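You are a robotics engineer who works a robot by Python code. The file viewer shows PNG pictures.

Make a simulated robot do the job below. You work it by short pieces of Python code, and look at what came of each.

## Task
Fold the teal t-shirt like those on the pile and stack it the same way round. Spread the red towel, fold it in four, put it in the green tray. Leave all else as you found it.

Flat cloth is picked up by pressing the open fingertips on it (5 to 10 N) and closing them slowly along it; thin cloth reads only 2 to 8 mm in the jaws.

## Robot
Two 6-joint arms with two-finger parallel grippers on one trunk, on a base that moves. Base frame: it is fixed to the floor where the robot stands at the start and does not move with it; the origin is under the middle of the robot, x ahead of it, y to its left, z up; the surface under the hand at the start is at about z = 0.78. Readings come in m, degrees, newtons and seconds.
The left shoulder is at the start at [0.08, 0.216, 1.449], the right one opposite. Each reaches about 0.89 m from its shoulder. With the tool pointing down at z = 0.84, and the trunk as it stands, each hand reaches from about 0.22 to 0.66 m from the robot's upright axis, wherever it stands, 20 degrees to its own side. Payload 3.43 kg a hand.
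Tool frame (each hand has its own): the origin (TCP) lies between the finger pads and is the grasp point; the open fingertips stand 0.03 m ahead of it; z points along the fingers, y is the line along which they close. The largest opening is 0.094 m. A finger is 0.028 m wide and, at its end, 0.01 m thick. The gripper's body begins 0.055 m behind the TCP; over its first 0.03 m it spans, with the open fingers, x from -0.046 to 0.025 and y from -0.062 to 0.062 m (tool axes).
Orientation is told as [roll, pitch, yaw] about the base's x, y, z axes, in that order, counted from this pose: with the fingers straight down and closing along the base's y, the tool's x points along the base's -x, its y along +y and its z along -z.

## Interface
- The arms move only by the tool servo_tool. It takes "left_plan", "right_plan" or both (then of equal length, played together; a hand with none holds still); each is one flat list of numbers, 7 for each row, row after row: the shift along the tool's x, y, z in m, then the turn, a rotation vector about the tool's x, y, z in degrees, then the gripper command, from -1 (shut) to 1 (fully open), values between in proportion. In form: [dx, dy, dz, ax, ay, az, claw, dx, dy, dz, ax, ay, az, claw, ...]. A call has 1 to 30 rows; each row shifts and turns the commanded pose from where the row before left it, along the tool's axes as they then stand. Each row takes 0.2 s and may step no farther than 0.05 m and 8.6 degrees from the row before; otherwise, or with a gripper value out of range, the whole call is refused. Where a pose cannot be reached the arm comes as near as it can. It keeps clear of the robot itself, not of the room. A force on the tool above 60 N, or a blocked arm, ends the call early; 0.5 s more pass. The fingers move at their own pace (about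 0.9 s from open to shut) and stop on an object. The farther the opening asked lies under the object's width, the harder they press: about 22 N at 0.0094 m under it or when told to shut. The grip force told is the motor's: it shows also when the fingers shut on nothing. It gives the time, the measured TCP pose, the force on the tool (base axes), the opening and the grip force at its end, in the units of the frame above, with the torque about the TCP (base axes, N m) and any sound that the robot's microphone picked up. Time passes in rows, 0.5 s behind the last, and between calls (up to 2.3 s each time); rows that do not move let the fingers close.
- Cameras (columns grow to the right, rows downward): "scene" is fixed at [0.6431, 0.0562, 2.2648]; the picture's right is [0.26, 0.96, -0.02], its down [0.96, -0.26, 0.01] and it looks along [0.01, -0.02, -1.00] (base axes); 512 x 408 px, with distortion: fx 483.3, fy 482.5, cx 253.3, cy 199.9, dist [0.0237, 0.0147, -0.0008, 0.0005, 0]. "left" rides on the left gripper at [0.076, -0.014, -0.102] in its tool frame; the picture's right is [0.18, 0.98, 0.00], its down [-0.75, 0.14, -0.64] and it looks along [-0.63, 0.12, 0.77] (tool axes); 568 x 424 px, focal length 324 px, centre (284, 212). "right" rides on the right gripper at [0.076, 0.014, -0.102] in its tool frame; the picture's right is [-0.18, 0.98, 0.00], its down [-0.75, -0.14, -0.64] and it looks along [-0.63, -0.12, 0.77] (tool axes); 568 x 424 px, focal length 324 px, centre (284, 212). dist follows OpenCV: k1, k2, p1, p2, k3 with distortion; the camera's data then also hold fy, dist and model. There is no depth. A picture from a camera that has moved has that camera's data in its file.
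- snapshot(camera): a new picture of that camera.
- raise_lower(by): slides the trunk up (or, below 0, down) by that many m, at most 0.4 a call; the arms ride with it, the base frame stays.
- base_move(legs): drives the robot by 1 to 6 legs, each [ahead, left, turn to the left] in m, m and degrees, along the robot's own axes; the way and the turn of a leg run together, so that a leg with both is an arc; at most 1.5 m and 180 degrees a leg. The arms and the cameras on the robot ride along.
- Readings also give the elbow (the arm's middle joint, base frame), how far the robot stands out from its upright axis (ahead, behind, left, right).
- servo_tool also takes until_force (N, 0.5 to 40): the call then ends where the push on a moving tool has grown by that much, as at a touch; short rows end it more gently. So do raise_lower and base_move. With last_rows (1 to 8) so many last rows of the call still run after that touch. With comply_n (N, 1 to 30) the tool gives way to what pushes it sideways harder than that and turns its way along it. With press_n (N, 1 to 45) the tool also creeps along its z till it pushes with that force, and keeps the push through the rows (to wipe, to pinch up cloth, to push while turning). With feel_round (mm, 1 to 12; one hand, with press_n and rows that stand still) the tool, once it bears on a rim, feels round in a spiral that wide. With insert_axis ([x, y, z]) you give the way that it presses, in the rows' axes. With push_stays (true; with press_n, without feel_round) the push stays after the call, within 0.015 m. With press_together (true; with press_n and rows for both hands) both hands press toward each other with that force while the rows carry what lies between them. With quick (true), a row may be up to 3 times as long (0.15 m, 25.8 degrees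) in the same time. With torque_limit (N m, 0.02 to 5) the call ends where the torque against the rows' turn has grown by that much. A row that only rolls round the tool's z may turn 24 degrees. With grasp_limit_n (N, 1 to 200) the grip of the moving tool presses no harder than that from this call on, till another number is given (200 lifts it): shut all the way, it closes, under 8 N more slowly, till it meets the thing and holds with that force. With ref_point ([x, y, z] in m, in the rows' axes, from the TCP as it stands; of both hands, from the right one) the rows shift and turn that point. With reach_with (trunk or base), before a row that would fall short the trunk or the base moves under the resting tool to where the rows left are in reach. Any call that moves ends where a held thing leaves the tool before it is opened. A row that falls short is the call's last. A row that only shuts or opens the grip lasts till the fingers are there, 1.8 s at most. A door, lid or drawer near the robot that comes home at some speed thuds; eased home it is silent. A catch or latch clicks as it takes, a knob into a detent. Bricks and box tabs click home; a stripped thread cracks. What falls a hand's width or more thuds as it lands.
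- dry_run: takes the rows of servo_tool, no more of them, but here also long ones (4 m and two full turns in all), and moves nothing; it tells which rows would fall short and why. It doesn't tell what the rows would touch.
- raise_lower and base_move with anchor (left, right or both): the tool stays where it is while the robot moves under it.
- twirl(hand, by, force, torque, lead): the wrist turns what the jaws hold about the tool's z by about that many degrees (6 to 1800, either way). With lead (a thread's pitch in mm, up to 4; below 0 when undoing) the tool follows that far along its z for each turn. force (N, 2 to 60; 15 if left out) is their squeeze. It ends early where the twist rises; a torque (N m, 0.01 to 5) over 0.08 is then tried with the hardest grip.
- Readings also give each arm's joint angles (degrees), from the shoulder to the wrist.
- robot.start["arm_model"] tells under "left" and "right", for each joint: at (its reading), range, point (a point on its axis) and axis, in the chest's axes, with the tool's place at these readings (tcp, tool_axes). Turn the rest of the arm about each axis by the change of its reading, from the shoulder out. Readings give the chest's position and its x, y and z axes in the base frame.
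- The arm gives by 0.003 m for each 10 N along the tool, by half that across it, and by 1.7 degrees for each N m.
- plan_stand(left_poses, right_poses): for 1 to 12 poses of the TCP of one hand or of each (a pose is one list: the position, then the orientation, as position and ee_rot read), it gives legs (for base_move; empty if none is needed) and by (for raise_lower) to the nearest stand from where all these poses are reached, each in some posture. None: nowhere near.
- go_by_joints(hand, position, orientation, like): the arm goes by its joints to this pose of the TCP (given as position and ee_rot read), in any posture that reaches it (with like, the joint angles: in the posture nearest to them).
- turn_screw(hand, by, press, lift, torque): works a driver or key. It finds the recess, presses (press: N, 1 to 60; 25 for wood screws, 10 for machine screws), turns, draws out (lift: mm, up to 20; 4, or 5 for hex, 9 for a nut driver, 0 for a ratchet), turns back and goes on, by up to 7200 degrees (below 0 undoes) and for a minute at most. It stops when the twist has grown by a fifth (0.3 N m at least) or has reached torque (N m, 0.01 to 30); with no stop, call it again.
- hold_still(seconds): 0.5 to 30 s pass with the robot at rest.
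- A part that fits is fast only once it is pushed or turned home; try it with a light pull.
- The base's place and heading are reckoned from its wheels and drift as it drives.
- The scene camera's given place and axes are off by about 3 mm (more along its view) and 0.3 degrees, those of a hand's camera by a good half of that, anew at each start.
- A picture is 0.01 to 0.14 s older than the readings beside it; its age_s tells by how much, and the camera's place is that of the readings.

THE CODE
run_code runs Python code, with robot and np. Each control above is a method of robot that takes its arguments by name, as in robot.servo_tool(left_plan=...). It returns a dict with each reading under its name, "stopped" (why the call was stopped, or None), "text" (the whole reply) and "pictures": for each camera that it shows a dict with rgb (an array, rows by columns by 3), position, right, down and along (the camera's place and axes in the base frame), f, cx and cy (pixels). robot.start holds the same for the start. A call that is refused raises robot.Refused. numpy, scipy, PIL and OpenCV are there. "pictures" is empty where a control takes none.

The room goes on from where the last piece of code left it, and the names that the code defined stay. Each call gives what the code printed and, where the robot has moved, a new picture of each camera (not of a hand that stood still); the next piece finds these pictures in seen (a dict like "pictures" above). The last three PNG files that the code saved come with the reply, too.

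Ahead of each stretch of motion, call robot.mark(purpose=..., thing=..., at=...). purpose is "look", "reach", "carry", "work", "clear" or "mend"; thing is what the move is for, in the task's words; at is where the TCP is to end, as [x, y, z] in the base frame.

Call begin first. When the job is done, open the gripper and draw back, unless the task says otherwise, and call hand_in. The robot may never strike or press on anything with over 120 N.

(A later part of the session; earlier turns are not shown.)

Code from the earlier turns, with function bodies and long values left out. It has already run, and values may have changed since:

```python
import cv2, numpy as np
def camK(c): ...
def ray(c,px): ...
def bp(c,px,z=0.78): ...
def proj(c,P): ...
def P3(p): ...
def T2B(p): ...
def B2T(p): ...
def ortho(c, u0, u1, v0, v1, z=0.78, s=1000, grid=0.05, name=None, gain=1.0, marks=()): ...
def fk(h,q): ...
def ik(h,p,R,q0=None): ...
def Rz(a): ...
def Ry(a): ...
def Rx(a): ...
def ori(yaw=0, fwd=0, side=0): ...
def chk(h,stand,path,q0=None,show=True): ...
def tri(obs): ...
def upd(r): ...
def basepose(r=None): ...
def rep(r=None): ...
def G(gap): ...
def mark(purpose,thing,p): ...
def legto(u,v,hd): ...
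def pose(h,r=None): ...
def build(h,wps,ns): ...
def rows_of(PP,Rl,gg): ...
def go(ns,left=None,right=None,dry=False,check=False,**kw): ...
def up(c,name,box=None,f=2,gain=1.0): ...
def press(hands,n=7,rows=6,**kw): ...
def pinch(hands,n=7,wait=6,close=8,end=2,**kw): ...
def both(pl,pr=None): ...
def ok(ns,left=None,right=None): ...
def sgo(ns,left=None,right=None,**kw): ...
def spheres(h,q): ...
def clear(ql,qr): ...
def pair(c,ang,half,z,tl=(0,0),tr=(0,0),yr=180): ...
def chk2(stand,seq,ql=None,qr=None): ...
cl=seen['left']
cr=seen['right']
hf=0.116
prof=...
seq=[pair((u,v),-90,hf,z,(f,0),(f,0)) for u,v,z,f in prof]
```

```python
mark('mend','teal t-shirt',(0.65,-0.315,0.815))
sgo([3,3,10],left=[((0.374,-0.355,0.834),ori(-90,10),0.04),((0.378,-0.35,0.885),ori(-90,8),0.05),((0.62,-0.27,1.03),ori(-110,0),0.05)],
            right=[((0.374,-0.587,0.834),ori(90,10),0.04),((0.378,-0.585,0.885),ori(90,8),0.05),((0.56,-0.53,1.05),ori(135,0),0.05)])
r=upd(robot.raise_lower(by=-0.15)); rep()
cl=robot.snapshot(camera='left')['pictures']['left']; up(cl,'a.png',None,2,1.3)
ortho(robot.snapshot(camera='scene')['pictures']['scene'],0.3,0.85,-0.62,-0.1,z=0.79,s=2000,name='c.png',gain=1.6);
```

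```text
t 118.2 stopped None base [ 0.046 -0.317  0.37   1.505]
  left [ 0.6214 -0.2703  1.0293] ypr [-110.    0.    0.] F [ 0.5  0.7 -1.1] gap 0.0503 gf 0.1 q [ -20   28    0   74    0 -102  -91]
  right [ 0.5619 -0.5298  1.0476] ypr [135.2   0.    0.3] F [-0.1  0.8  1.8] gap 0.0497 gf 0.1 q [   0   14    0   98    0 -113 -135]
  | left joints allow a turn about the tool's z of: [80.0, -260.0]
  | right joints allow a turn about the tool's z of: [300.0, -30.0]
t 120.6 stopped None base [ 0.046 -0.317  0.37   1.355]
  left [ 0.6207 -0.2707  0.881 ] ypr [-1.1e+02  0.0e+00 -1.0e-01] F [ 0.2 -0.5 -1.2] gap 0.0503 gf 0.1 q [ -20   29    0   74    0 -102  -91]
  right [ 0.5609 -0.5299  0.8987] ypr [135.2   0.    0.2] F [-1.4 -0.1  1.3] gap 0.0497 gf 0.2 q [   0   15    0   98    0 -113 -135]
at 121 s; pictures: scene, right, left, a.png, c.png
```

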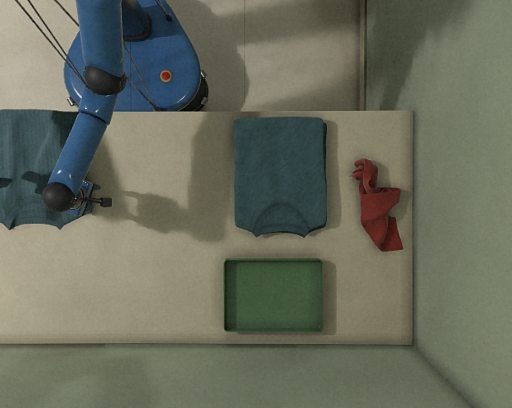

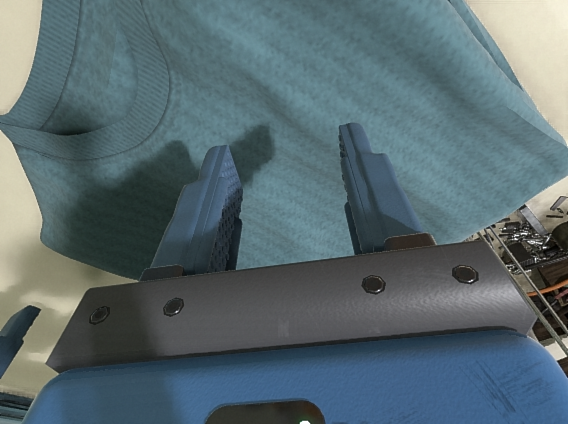

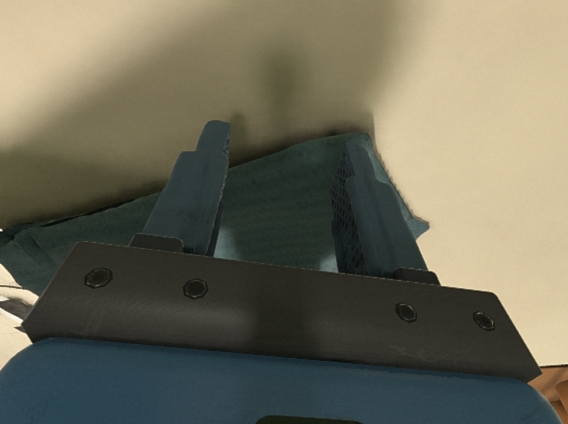

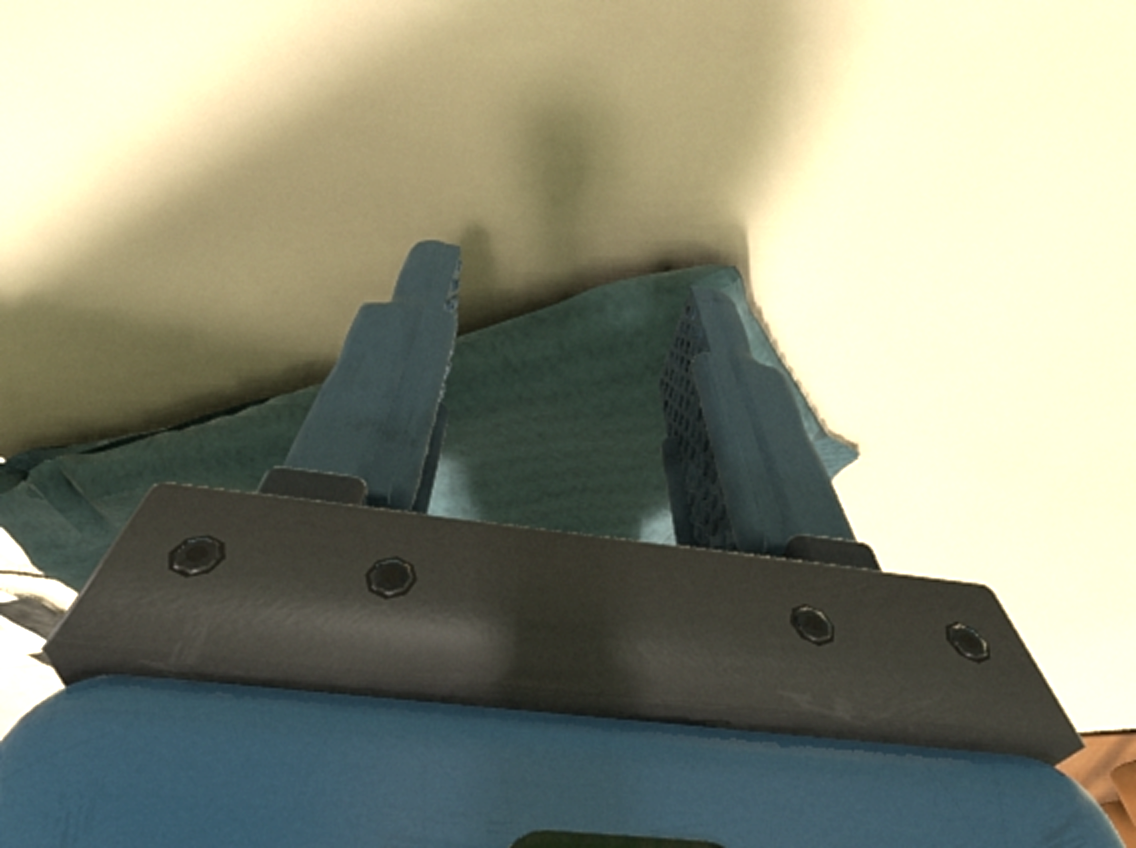

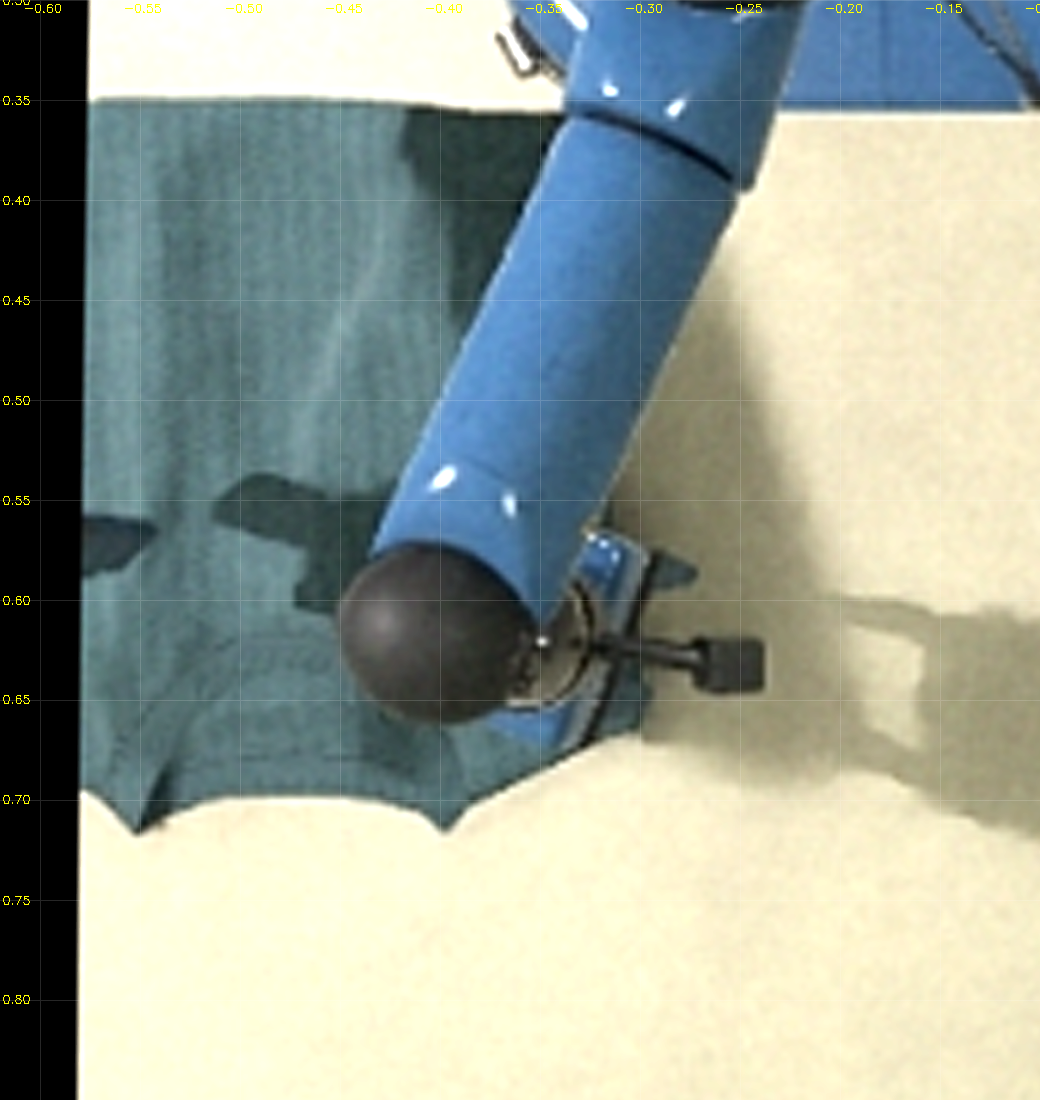

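```python
X,e=tri([(seen['left'],(369,133)),(seen['right'],(42,241))]); print(B2T(X),e)
X,e=tri([(seen['left'],(429,224)),(seen['right'],(0,120))]); print('tip',B2T(X),e)
ims=[robot.snapshot(camera='left')['pictures']['left'] for _ in range(6)]
c=dict(ims[0]); c['rgb']=np.mean([i['rgb'].astype(np.float32) for i in ims],0)
up(c,'a.png',(210,100,440,240),6,2.6)
print(B2T(bp(c,[(335,133),(300,142),(240,162)],0.785)).round(3))
```

```text
[ 0.6688139  -0.29734026  0.79222603] [np.float64(5.4), np.float64(4.5)]
tip [ 0.72037575 -0.39555012  0.77956535] [np.float64(5.8), np.float64(8.5)]
[[ 0.651 -0.298  0.785]
 [ 0.627 -0.301  0.785]
 [ 0.583 -0.31   0.785]]
at 121 s; pictures: a.png
```

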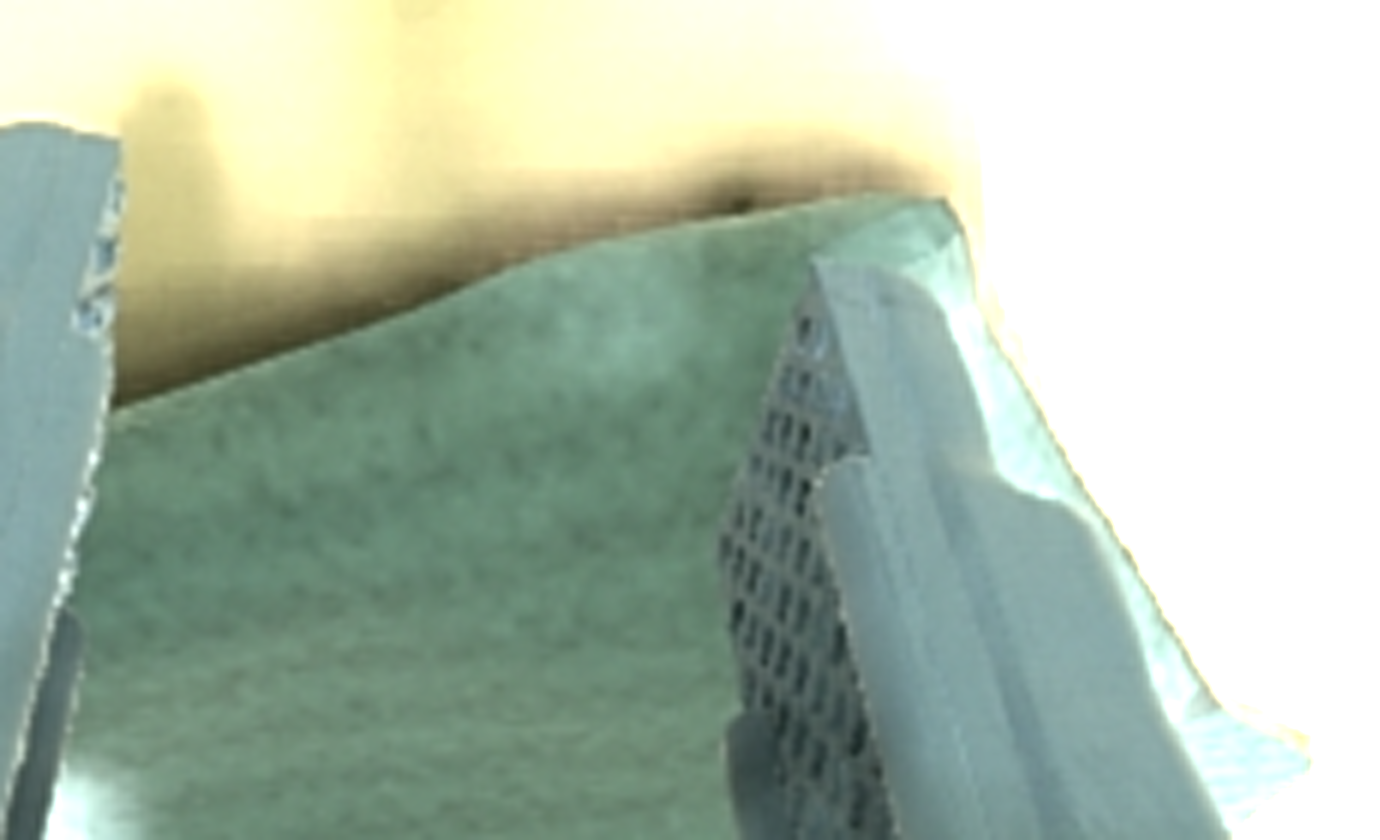

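```python
mark('mend','teal t-shirt',(0.677,-0.337,0.813))
sgo([7,3],left=[((0.674,-0.33,0.865),ori(-165),0.04),((0.677,-0.337,0.832),ori(-180),0.04)])
cl=robot.snapshot(camera='left')['pictures']['left']; up(cl,'a.png',(120,20,460,260),4,1.5)
```

```text
t 123.6 stopped None base [ 0.046 -0.317  0.37   1.355]
  left [ 0.6767 -0.3366  0.8302] ypr [-179.9   -0.3   -0.4] F [-0.3 -1.2 -0.9] gap 0.0413 gf 0.1 q [ -24   51    0   23    0  -74 -156]
  right [ 0.5613 -0.5301  0.8979] ypr [135.2   0.    0.2] F [-1.4 -0.1  1.2] gap 0.0497 gf 0.0 q [   0   15    0   98    0 -113 -135]
  | left joints allow a turn about the tool's z of: [10.0, -320.0]
at 124 s; pictures: scene, left, a.png
```

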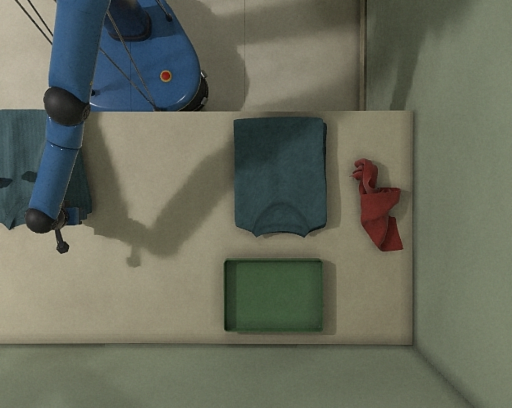

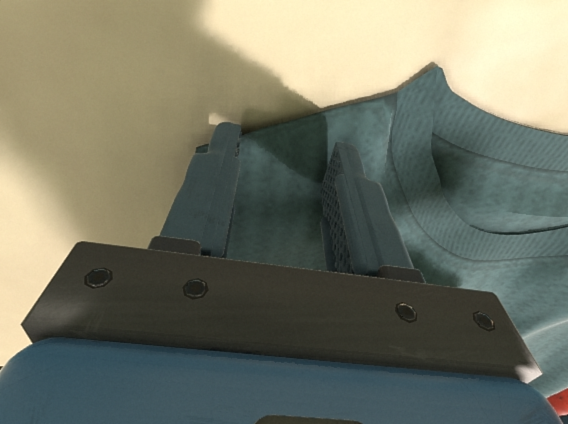

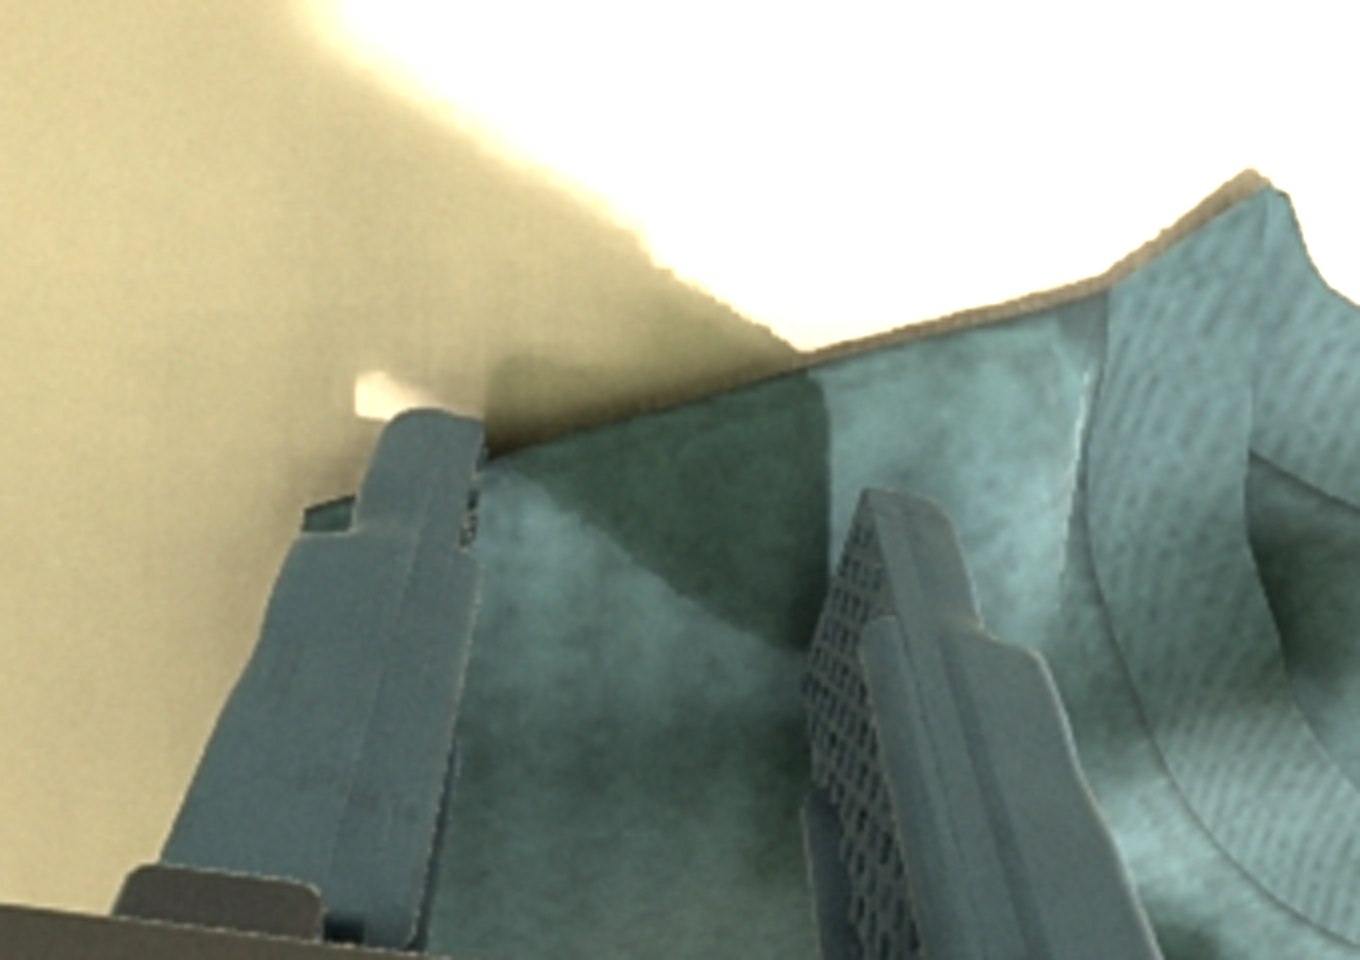

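```python
print(B2T(bp(seen['left'],[(196,147),(242,135),(324,112),(433,63)],0.787)).round(3))
r=upd(robot.raise_lower(by=-0.013)); rep()
pinch(['left'],6,wait=4,close=7,end=1)
cl=robot.snapshot(camera='left')['pictures']['left']; up(cl,'a.png',(170,40,420,220),5,1.6)
```

```text
[[ 0.666 -0.295  0.787]
 [ 0.677 -0.317  0.787]
 [ 0.696 -0.353  0.787]
 [ 0.726 -0.393  0.787]]
t 124.7 stopped None base [ 0.046 -0.317  0.37   1.342]
  left [ 0.676  -0.3365  0.818 ] ypr [-179.9   -0.2   -0.4] F [ 0.1 -0.6 -0.4] gap 0.0373 gf 0.3 q [ -24   51    0   24    0  -75 -156]
  right [ 0.5613 -0.5301  0.885 ] ypr [135.2   0.    0.2] F [-0.7  0.5  2.4] gap 0.0497 gf 0.0 q [   0   15    0   98    0 -113 -135]
t 132.4 stopped None base [ 0.046 -0.317  0.37   1.342]
  left [ 0.6774 -0.3375  0.8142] ypr [179.8   0.    0.2] F [ 0.  -1.6  6.3] gap 0.0068 gf 4.0 q [ -24   53    0   19    0  -72 -157]
  right [ 0.5608 -0.5302  0.8852] ypr [135.2   0.    0.2] F [-0.9  0.1  1.9] gap 0.0497 gf 0.1 q [   0   15    0   98    0 -113 -135]
  | left joints allow a turn about the tool's z of: [10.0, -320.0]
at 132 s; pictures: scene, right, left, a.png
```

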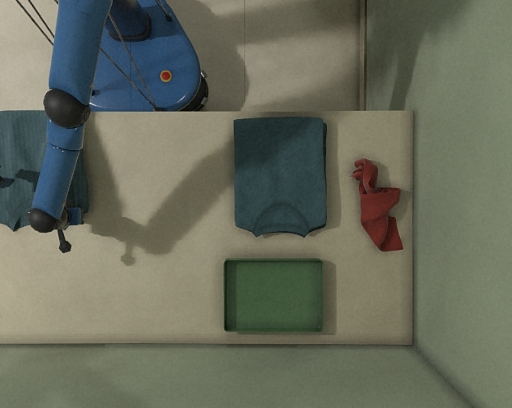

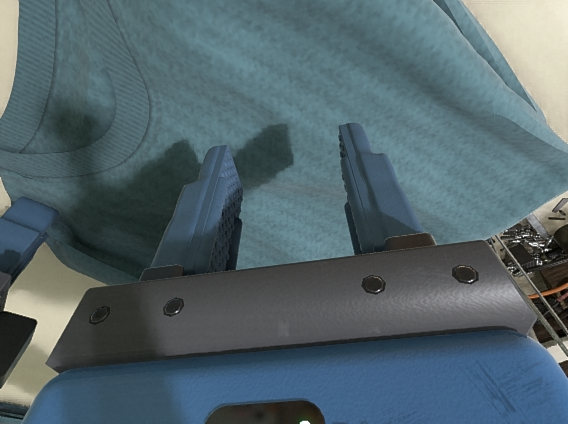

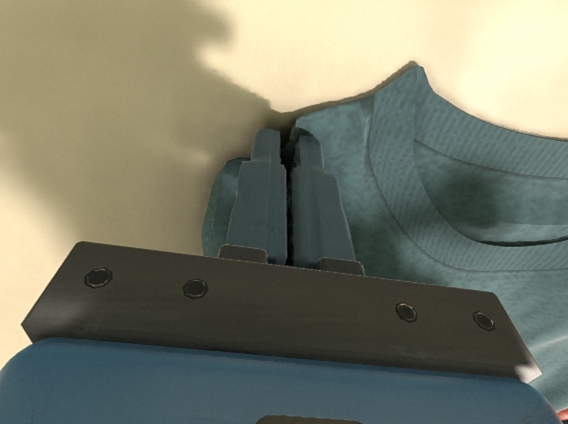

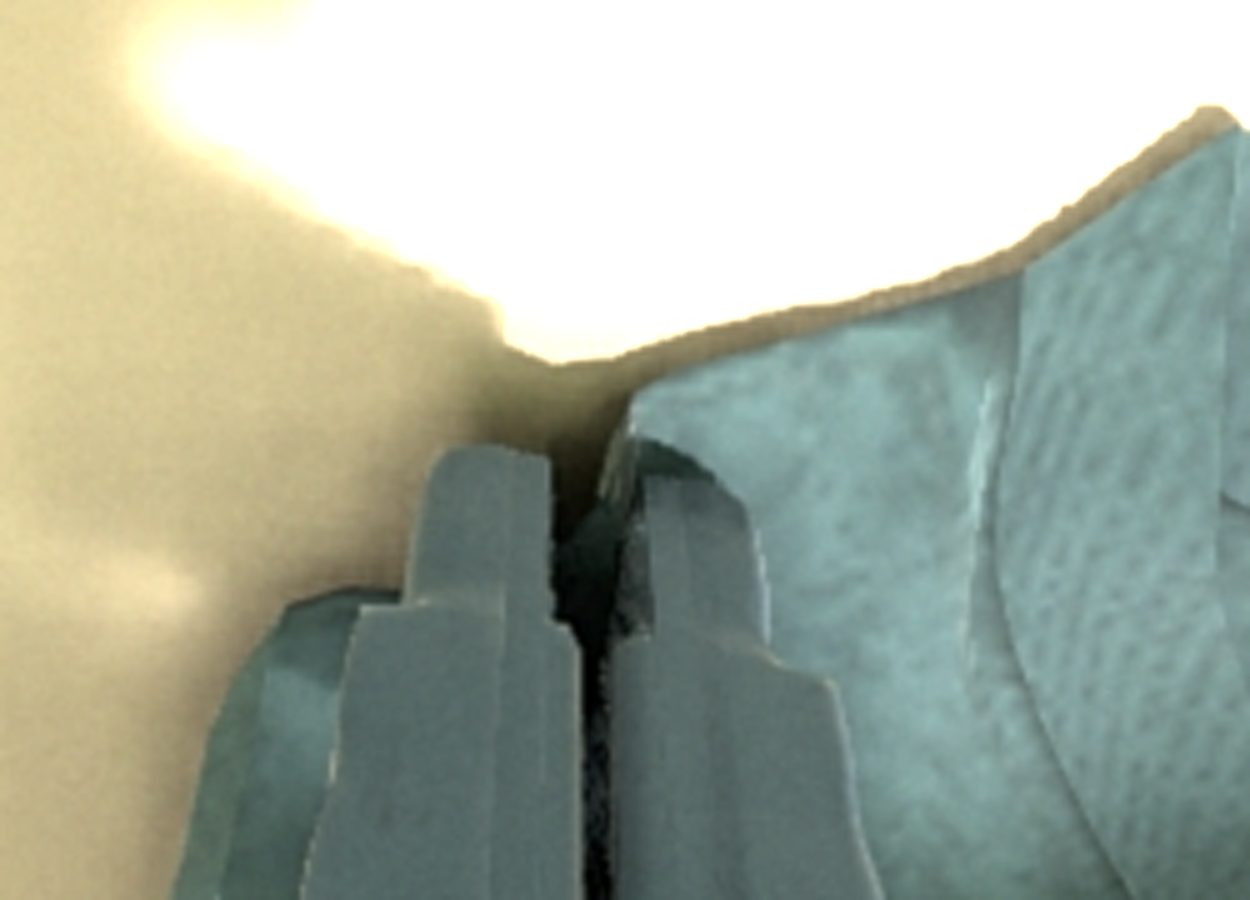

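```python
mark('mend','teal t-shirt',(0.49,-0.21,0.95))
sgo([3,5,5],left=[((0.665,-0.332,0.85),ori(-175,0)),((0.58,-0.28,0.92),ori(-150,5)),((0.49,-0.21,0.95),ori(-120,12))])
ortho(robot.snapshot(camera='scene')['pictures']['scene'],0.3,0.85,-0.62,-0.1,z=0.785,s=2000,name='c.png',gain=1.6);
cr=robot.snapshot(camera='right')['pictures']['right']; up(cr,'a.png',None,2,1.2)
```

```text
left hand would fall short: row 12 (row 12: joint 5 at its end (1 is at the shoulder); short by 0.013 m and 3.0 degrees; the last pose is in reach with the trunk moved by 0.05 m; with reach_with the robot looks for a place from which the rows are in reach)
Traceback (most recent call last):
  File "code40", line 3, in <module>
    sgo([3,5,5],left=[((0.665,-0.332,0.85),ori(-175,0)),((0.58,-0.28,0.92),ori(-150,5)),((0.49,-0.21,0.95),ori(-120,12))])
    ~~~^^^^^^^^^^^^^^^^^^^^^^^^^^^^^^^^^^^^^^^^^^^^^^^^^^^^^^^^^^^^^^^^^^^^^^^^^^^^^^^^^^^^^^^^^^^^^^^^^^^^^^^^^^^^^^^^^^^
  File "code21", line 14, in sgo
    if not ok(ns,left,right): raise RuntimeError('not run')
                              ^^^^^^^^^^^^^^^^^^^^^^^^^^^^^
RuntimeError: not run
at 132 s; pictures: scene
```

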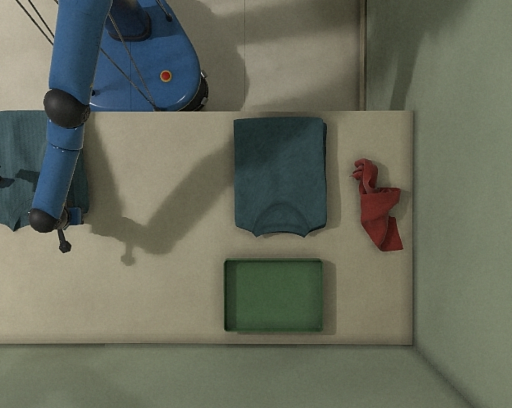

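```python
sgo([3,5,5],left=[((0.665,-0.332,0.85),ori(-175,2)),((0.58,-0.28,0.92),ori(-150,12)),((0.49,-0.21,0.945),ori(-120,22))])
ortho(robot.snapshot(camera='scene')['pictures']['scene'],0.3,0.85,-0.62,-0.1,z=0.785,s=2000,name='c.png',gain=1.6);
cr=robot.snapshot(camera='right')['pictures']['right']; up(cr,'a.png',None,2,1.2)
```

```text
t 136.0 stopped None base [ 0.046 -0.317  0.37   1.342]
  left [ 0.488 -0.211  0.943] ypr [-118.    10.9   18.9] F [ 0.   0.2 -2. ] gap 0.0042 gf 21.9 q [ -22   -1    0  127   -8 -105 -102]
  right [ 0.5612 -0.53    0.885 ] ypr [135.2   0.    0.2] F [0.1 0.2 1.8] gap 0.0497 gf 0.2 q [   0   15    0   98    0 -113 -135]
  | left joints allow a turn about the tool's z of: [70.0, -270.0]
at 136 s; pictures: scene, left, c.png, a.png
```

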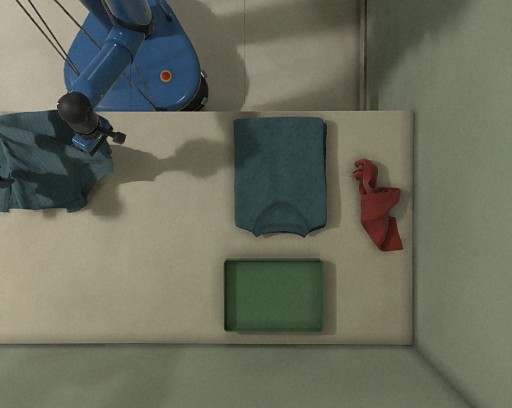

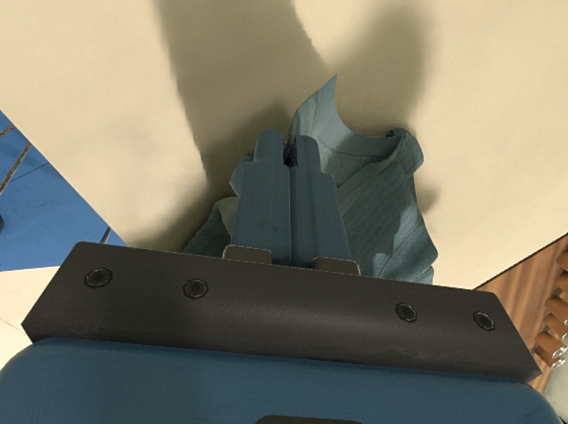

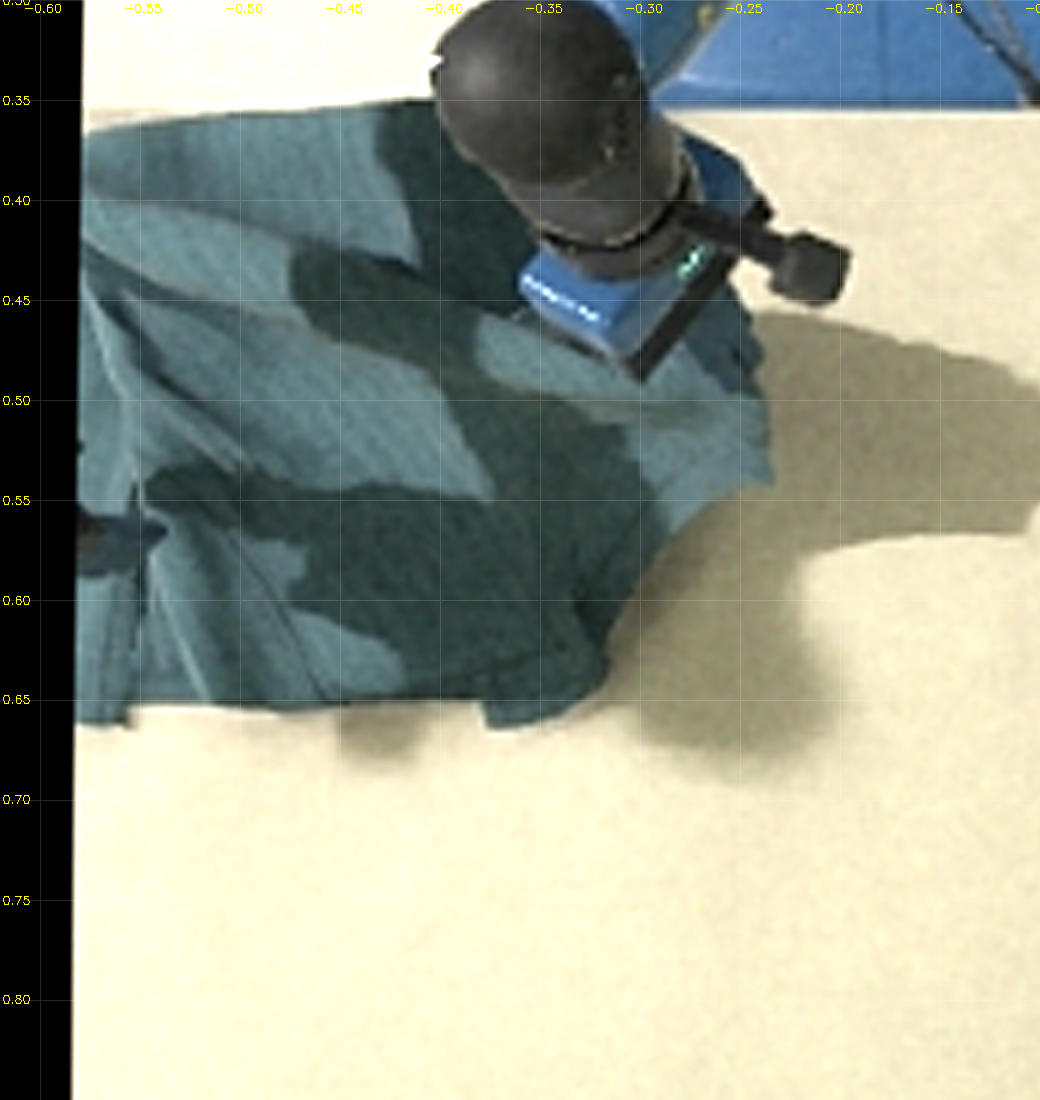

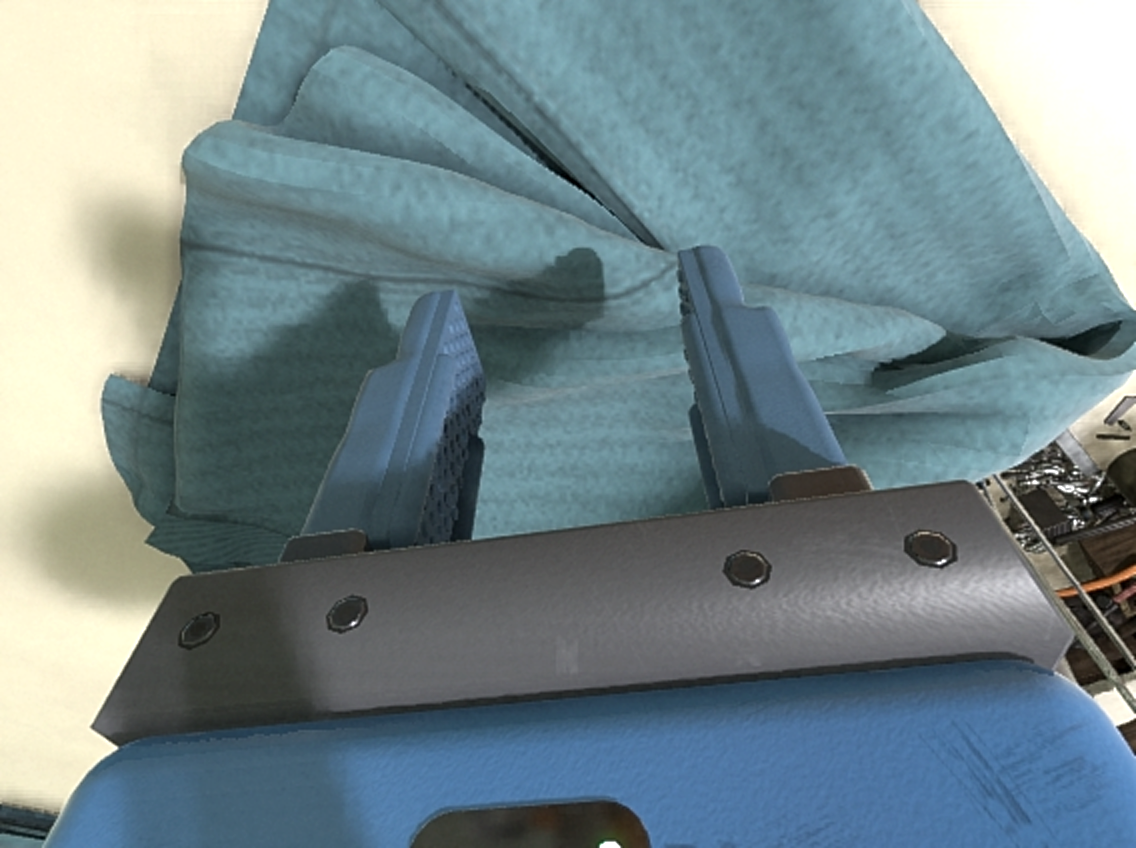

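```python
mark('mend','teal t-shirt',(0.668,-0.37,0.812))
sgo([6,5],left=[((0.475,-0.15,0.975),ori(-105,27)),((0.47,-0.125,0.99),ori(-100,29))],right=[((0.645,-0.44,0.89),ori(162,0),0.045),((0.672,-0.372,0.855),ori(180,0),0.04)])
cr=robot.snapshot(camera='right')['pictures']['right']; up(cr,'a.png',None,2,1.3)
ortho(cr,0.58,0.74,-0.5,-0.25,z=0.785,s=5000,name='b.png',gain=1.5,grid=0.01)
ortho(robot.snapshot(camera='scene')['pictures']['scene'],0.3,0.85,-0.62,-0.1,z=0.785,s=2000,name='c.png',gain=1.6);
```

```text
t 139.6 stopped None base [ 0.046 -0.317  0.37   1.342]
  left [ 0.47   -0.1253  0.9898] ypr [-99.    5.2  28.8] F [ 1.4 -1.3 -3.8] gap 0.0042 gf 22.0 q [  -7   -8    0  141   -3 -104  -96]
  right [ 0.6725 -0.3727  0.8552] ypr [ 1.8e+02 -1.0e-01  0.0e+00] F [-0.4  2.   1.1] gap 0.0396 gf 0.0 q [ -16   37    0   57    0  -94 -164]
  | left joints allow a turn about the tool's z of: [70.0, -260.0]
  | right joints allow a turn about the tool's z of: [330.0, 0.0]
at 140 s; pictures: scene, right, left, a.png, b.png, c.png
```

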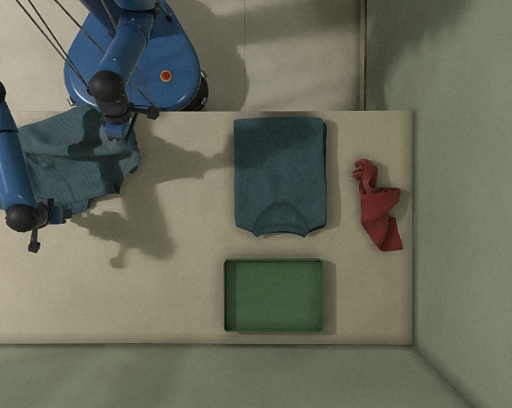

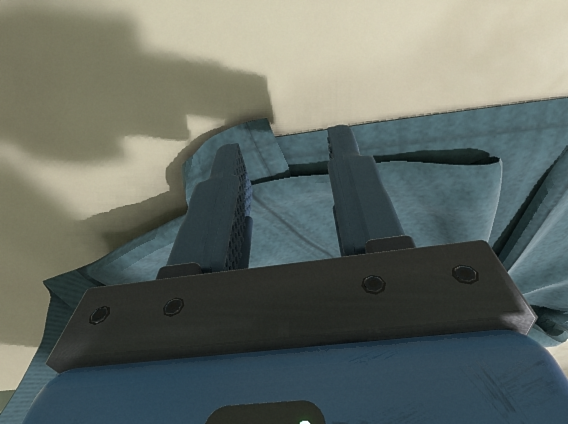

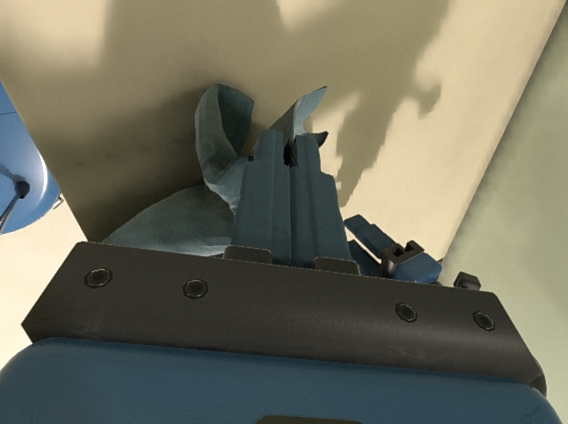

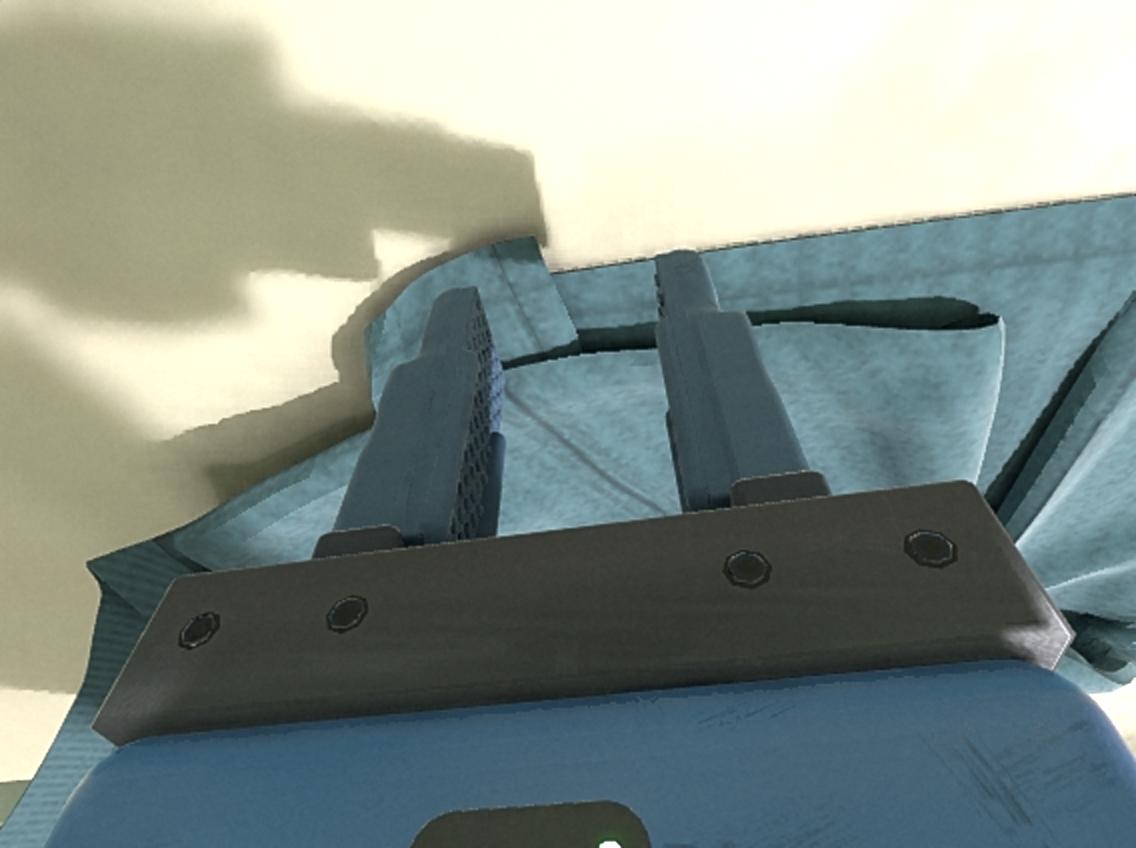

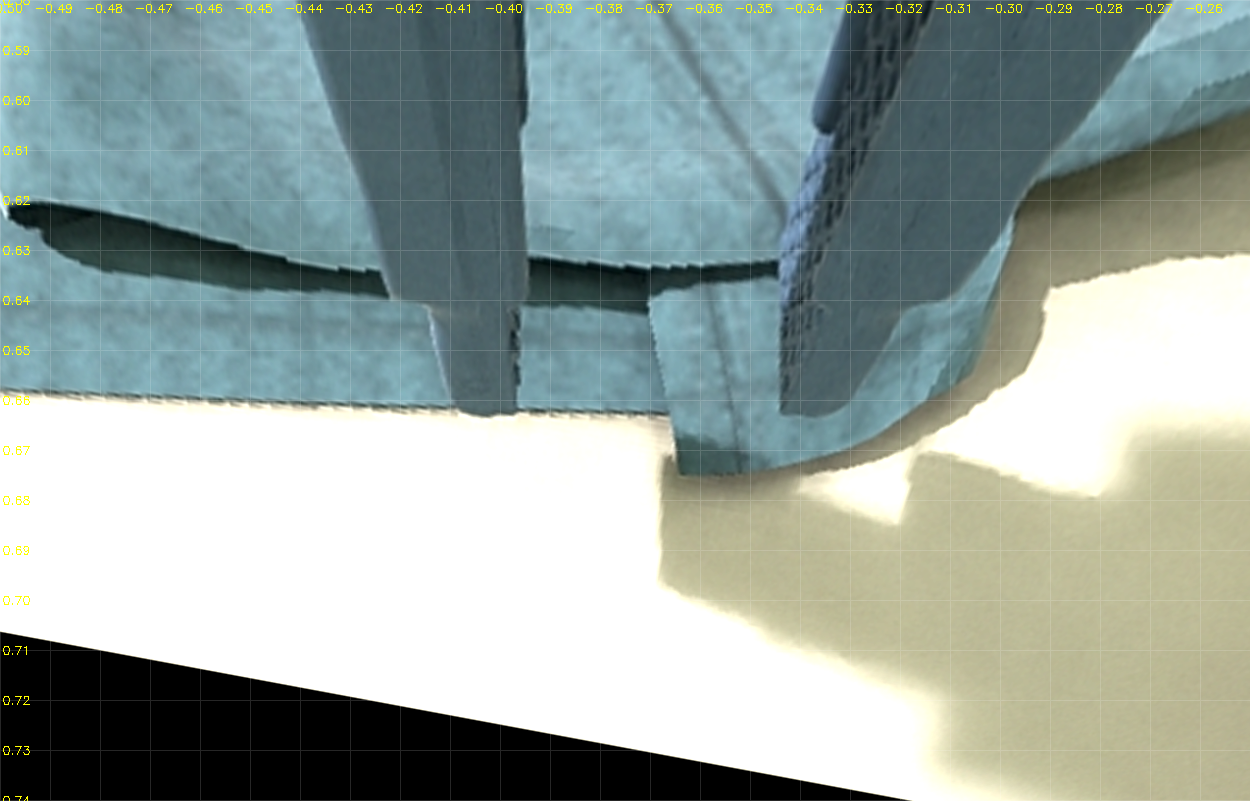

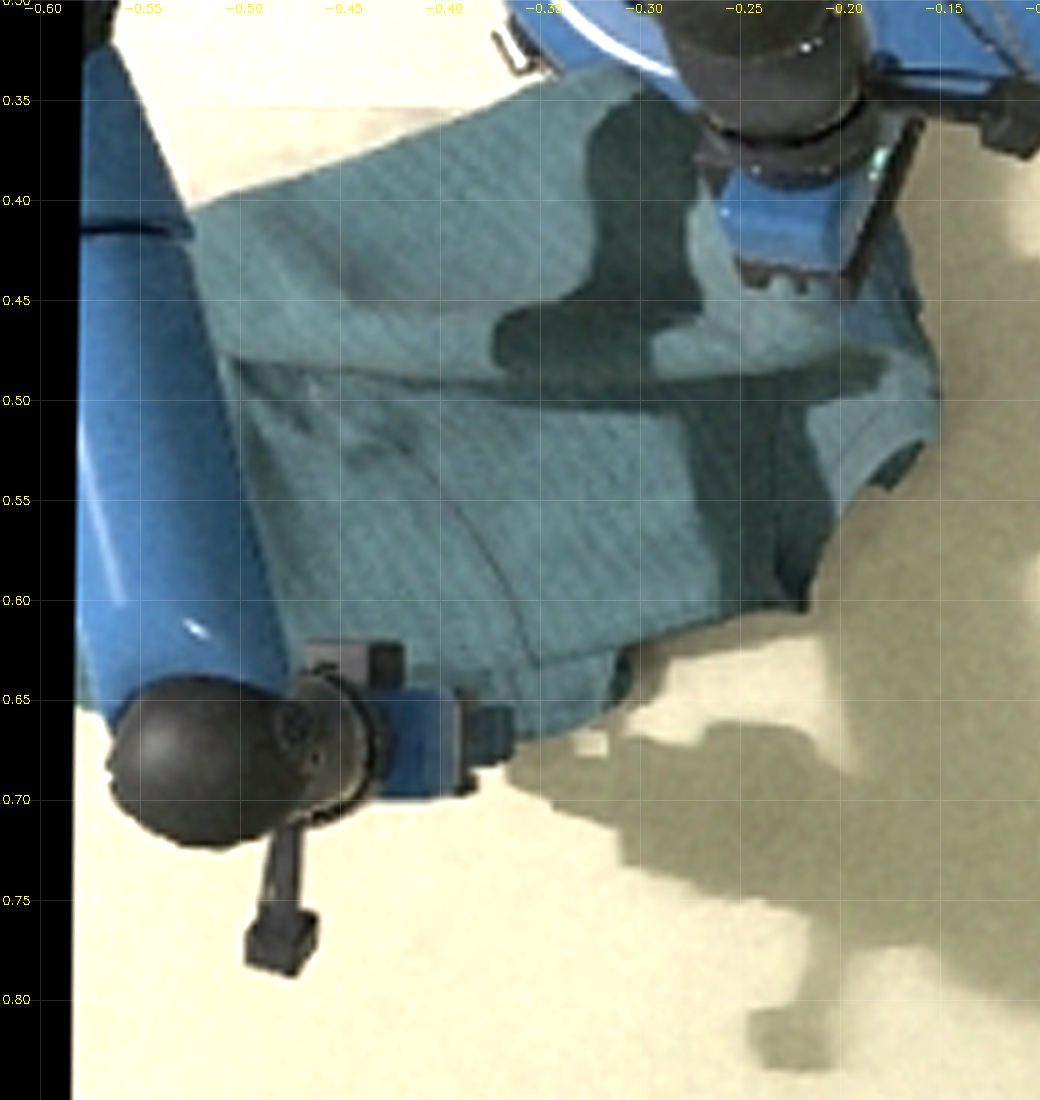

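```python
c1=cr
mark('mend','teal t-shirt',(0.68,-0.355,0.812))
sgo([4],right=[((0.6795,-0.354,0.824),ori(180,0),0.032)])
cr=robot.snapshot(camera='right')['pictures']['right']; up(cr,'a.png',(150,40,420,240),4,1.4)
ortho(cr,0.62,0.72,-0.42,-0.28,z=0.784,s=8000,name='b.png',gain=1.5,grid=0.01);
```

```text
t 140.9 stopped None base [ 0.046 -0.317  0.37   1.342]
  left [ 0.47   -0.1251  0.9897] ypr [-99.    5.1  28.7] F [ 1.2 -1.3 -3.8] gap 0.0042 gf 22.2 q [  -7   -8    0  141   -3 -104  -96]
  right [ 0.6798 -0.3539  0.8252] ypr [ 1.8e+02 -1.0e-01  1.0e-01] F [-1.6 -0.7  1.7] gap 0.0337 gf 0.0 q [ -17   41    0   44    0  -85 -162]
  | right joints allow a turn about the tool's z of: [330.0, -10.0]
at 141 s; pictures: scene, right, a.png, b.png
```

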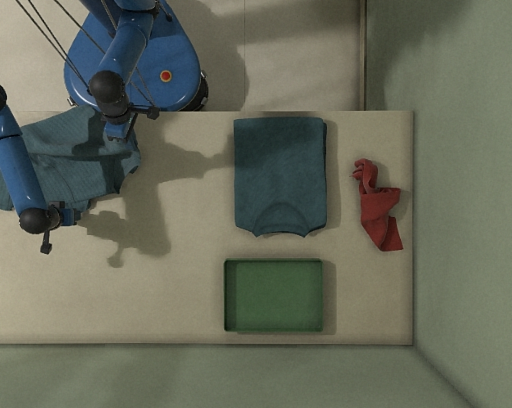

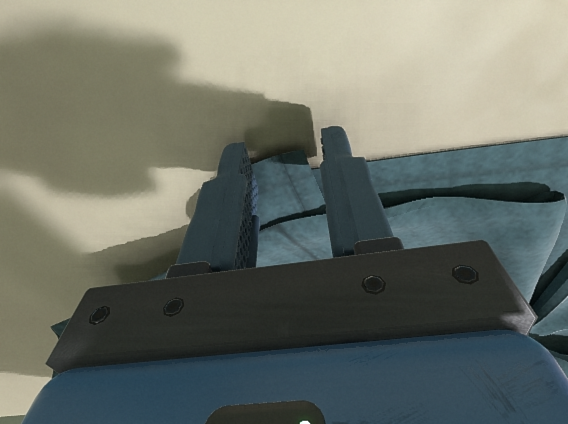

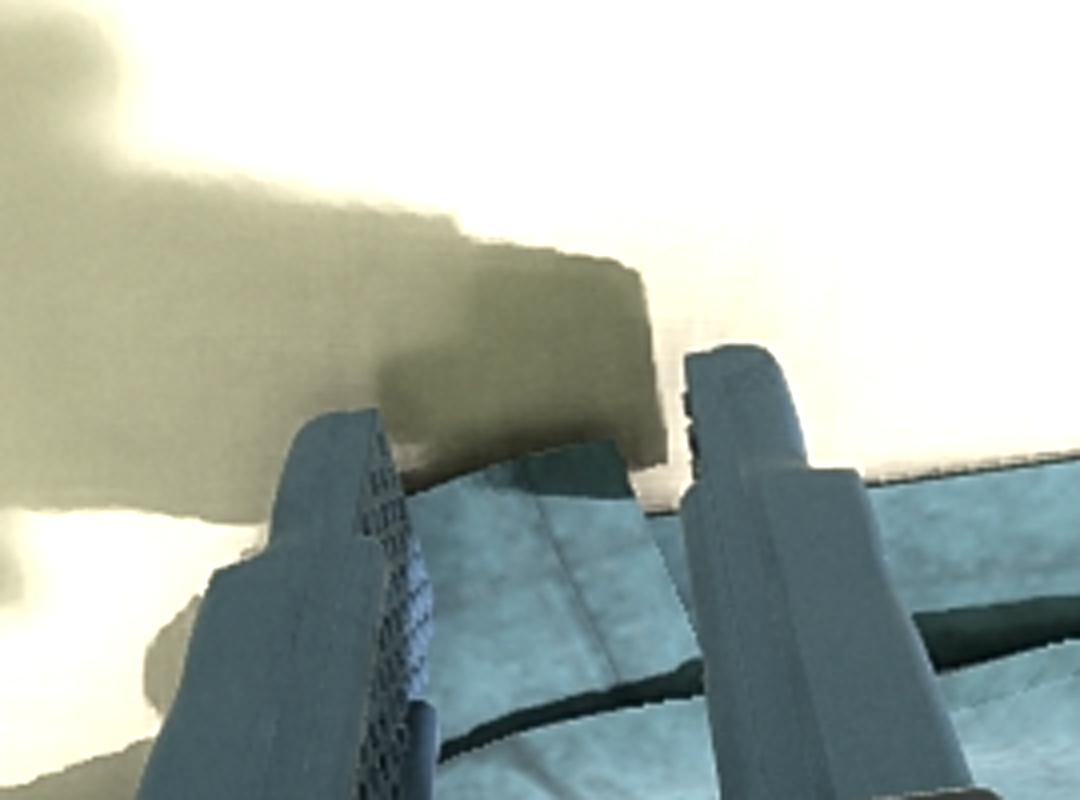

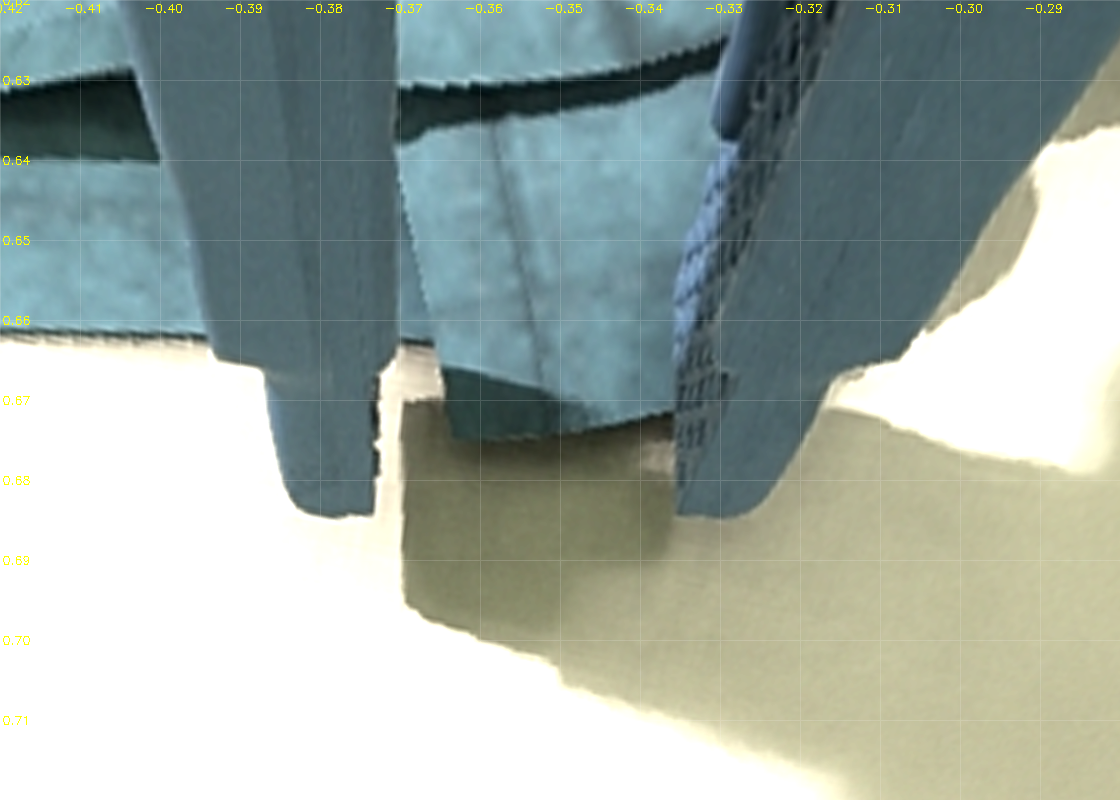

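```python
sgo([2],right=[((0.6775,-0.356,0.817),ori(180,0),0.03)])
pinch(['right'],5,wait=4,close=6,end=1)
cr=robot.snapshot(camera='right')['pictures']['right']; up(cr,'a.png',(170,70,420,240),5,1.4)
```

```text
t 141.7 stopped None base [ 0.046 -0.317  0.37   1.342]
  left [ 0.47   -0.1253  0.9898] ypr [-99.    5.1  28.8] F [ 1.  -1.2 -3.8] gap 0.0042 gf 21.8 q [  -7   -8    0  141   -3 -104  -96]
  right [ 0.6774 -0.356   0.8165] ypr [ 1.8e+02 -2.0e-01  1.0e-01] F [-2.   0.8  2.4] gap 0.0307 gf 0.1 q [ -17   41    0   43    0  -84 -162]
  | right joints allow a turn about the tool's z of: [330.0, -10.0]
t 144.9 stopped None base [ 0.046 -0.317  0.37   1.342]
  left [ 0.4695 -0.1251  0.99  ] ypr [-99.    5.2  28.8] F [ 1.3 -1.3 -3.6] gap 0.0042 gf 22.0 q [  -7   -8    0  141   -3 -104  -96]
  right [ 0.6772 -0.3555  0.8138] ypr [180.    0.   -0.4] F [-2.9  1.2  5.4] gap 0.0047 gf 14.7 q [ -17   41    0   42    0  -83 -163]
  | right joints allow a turn about the tool's z of: [330.0, -10.0]
at 145 s; pictures: scene, right, a.png
```

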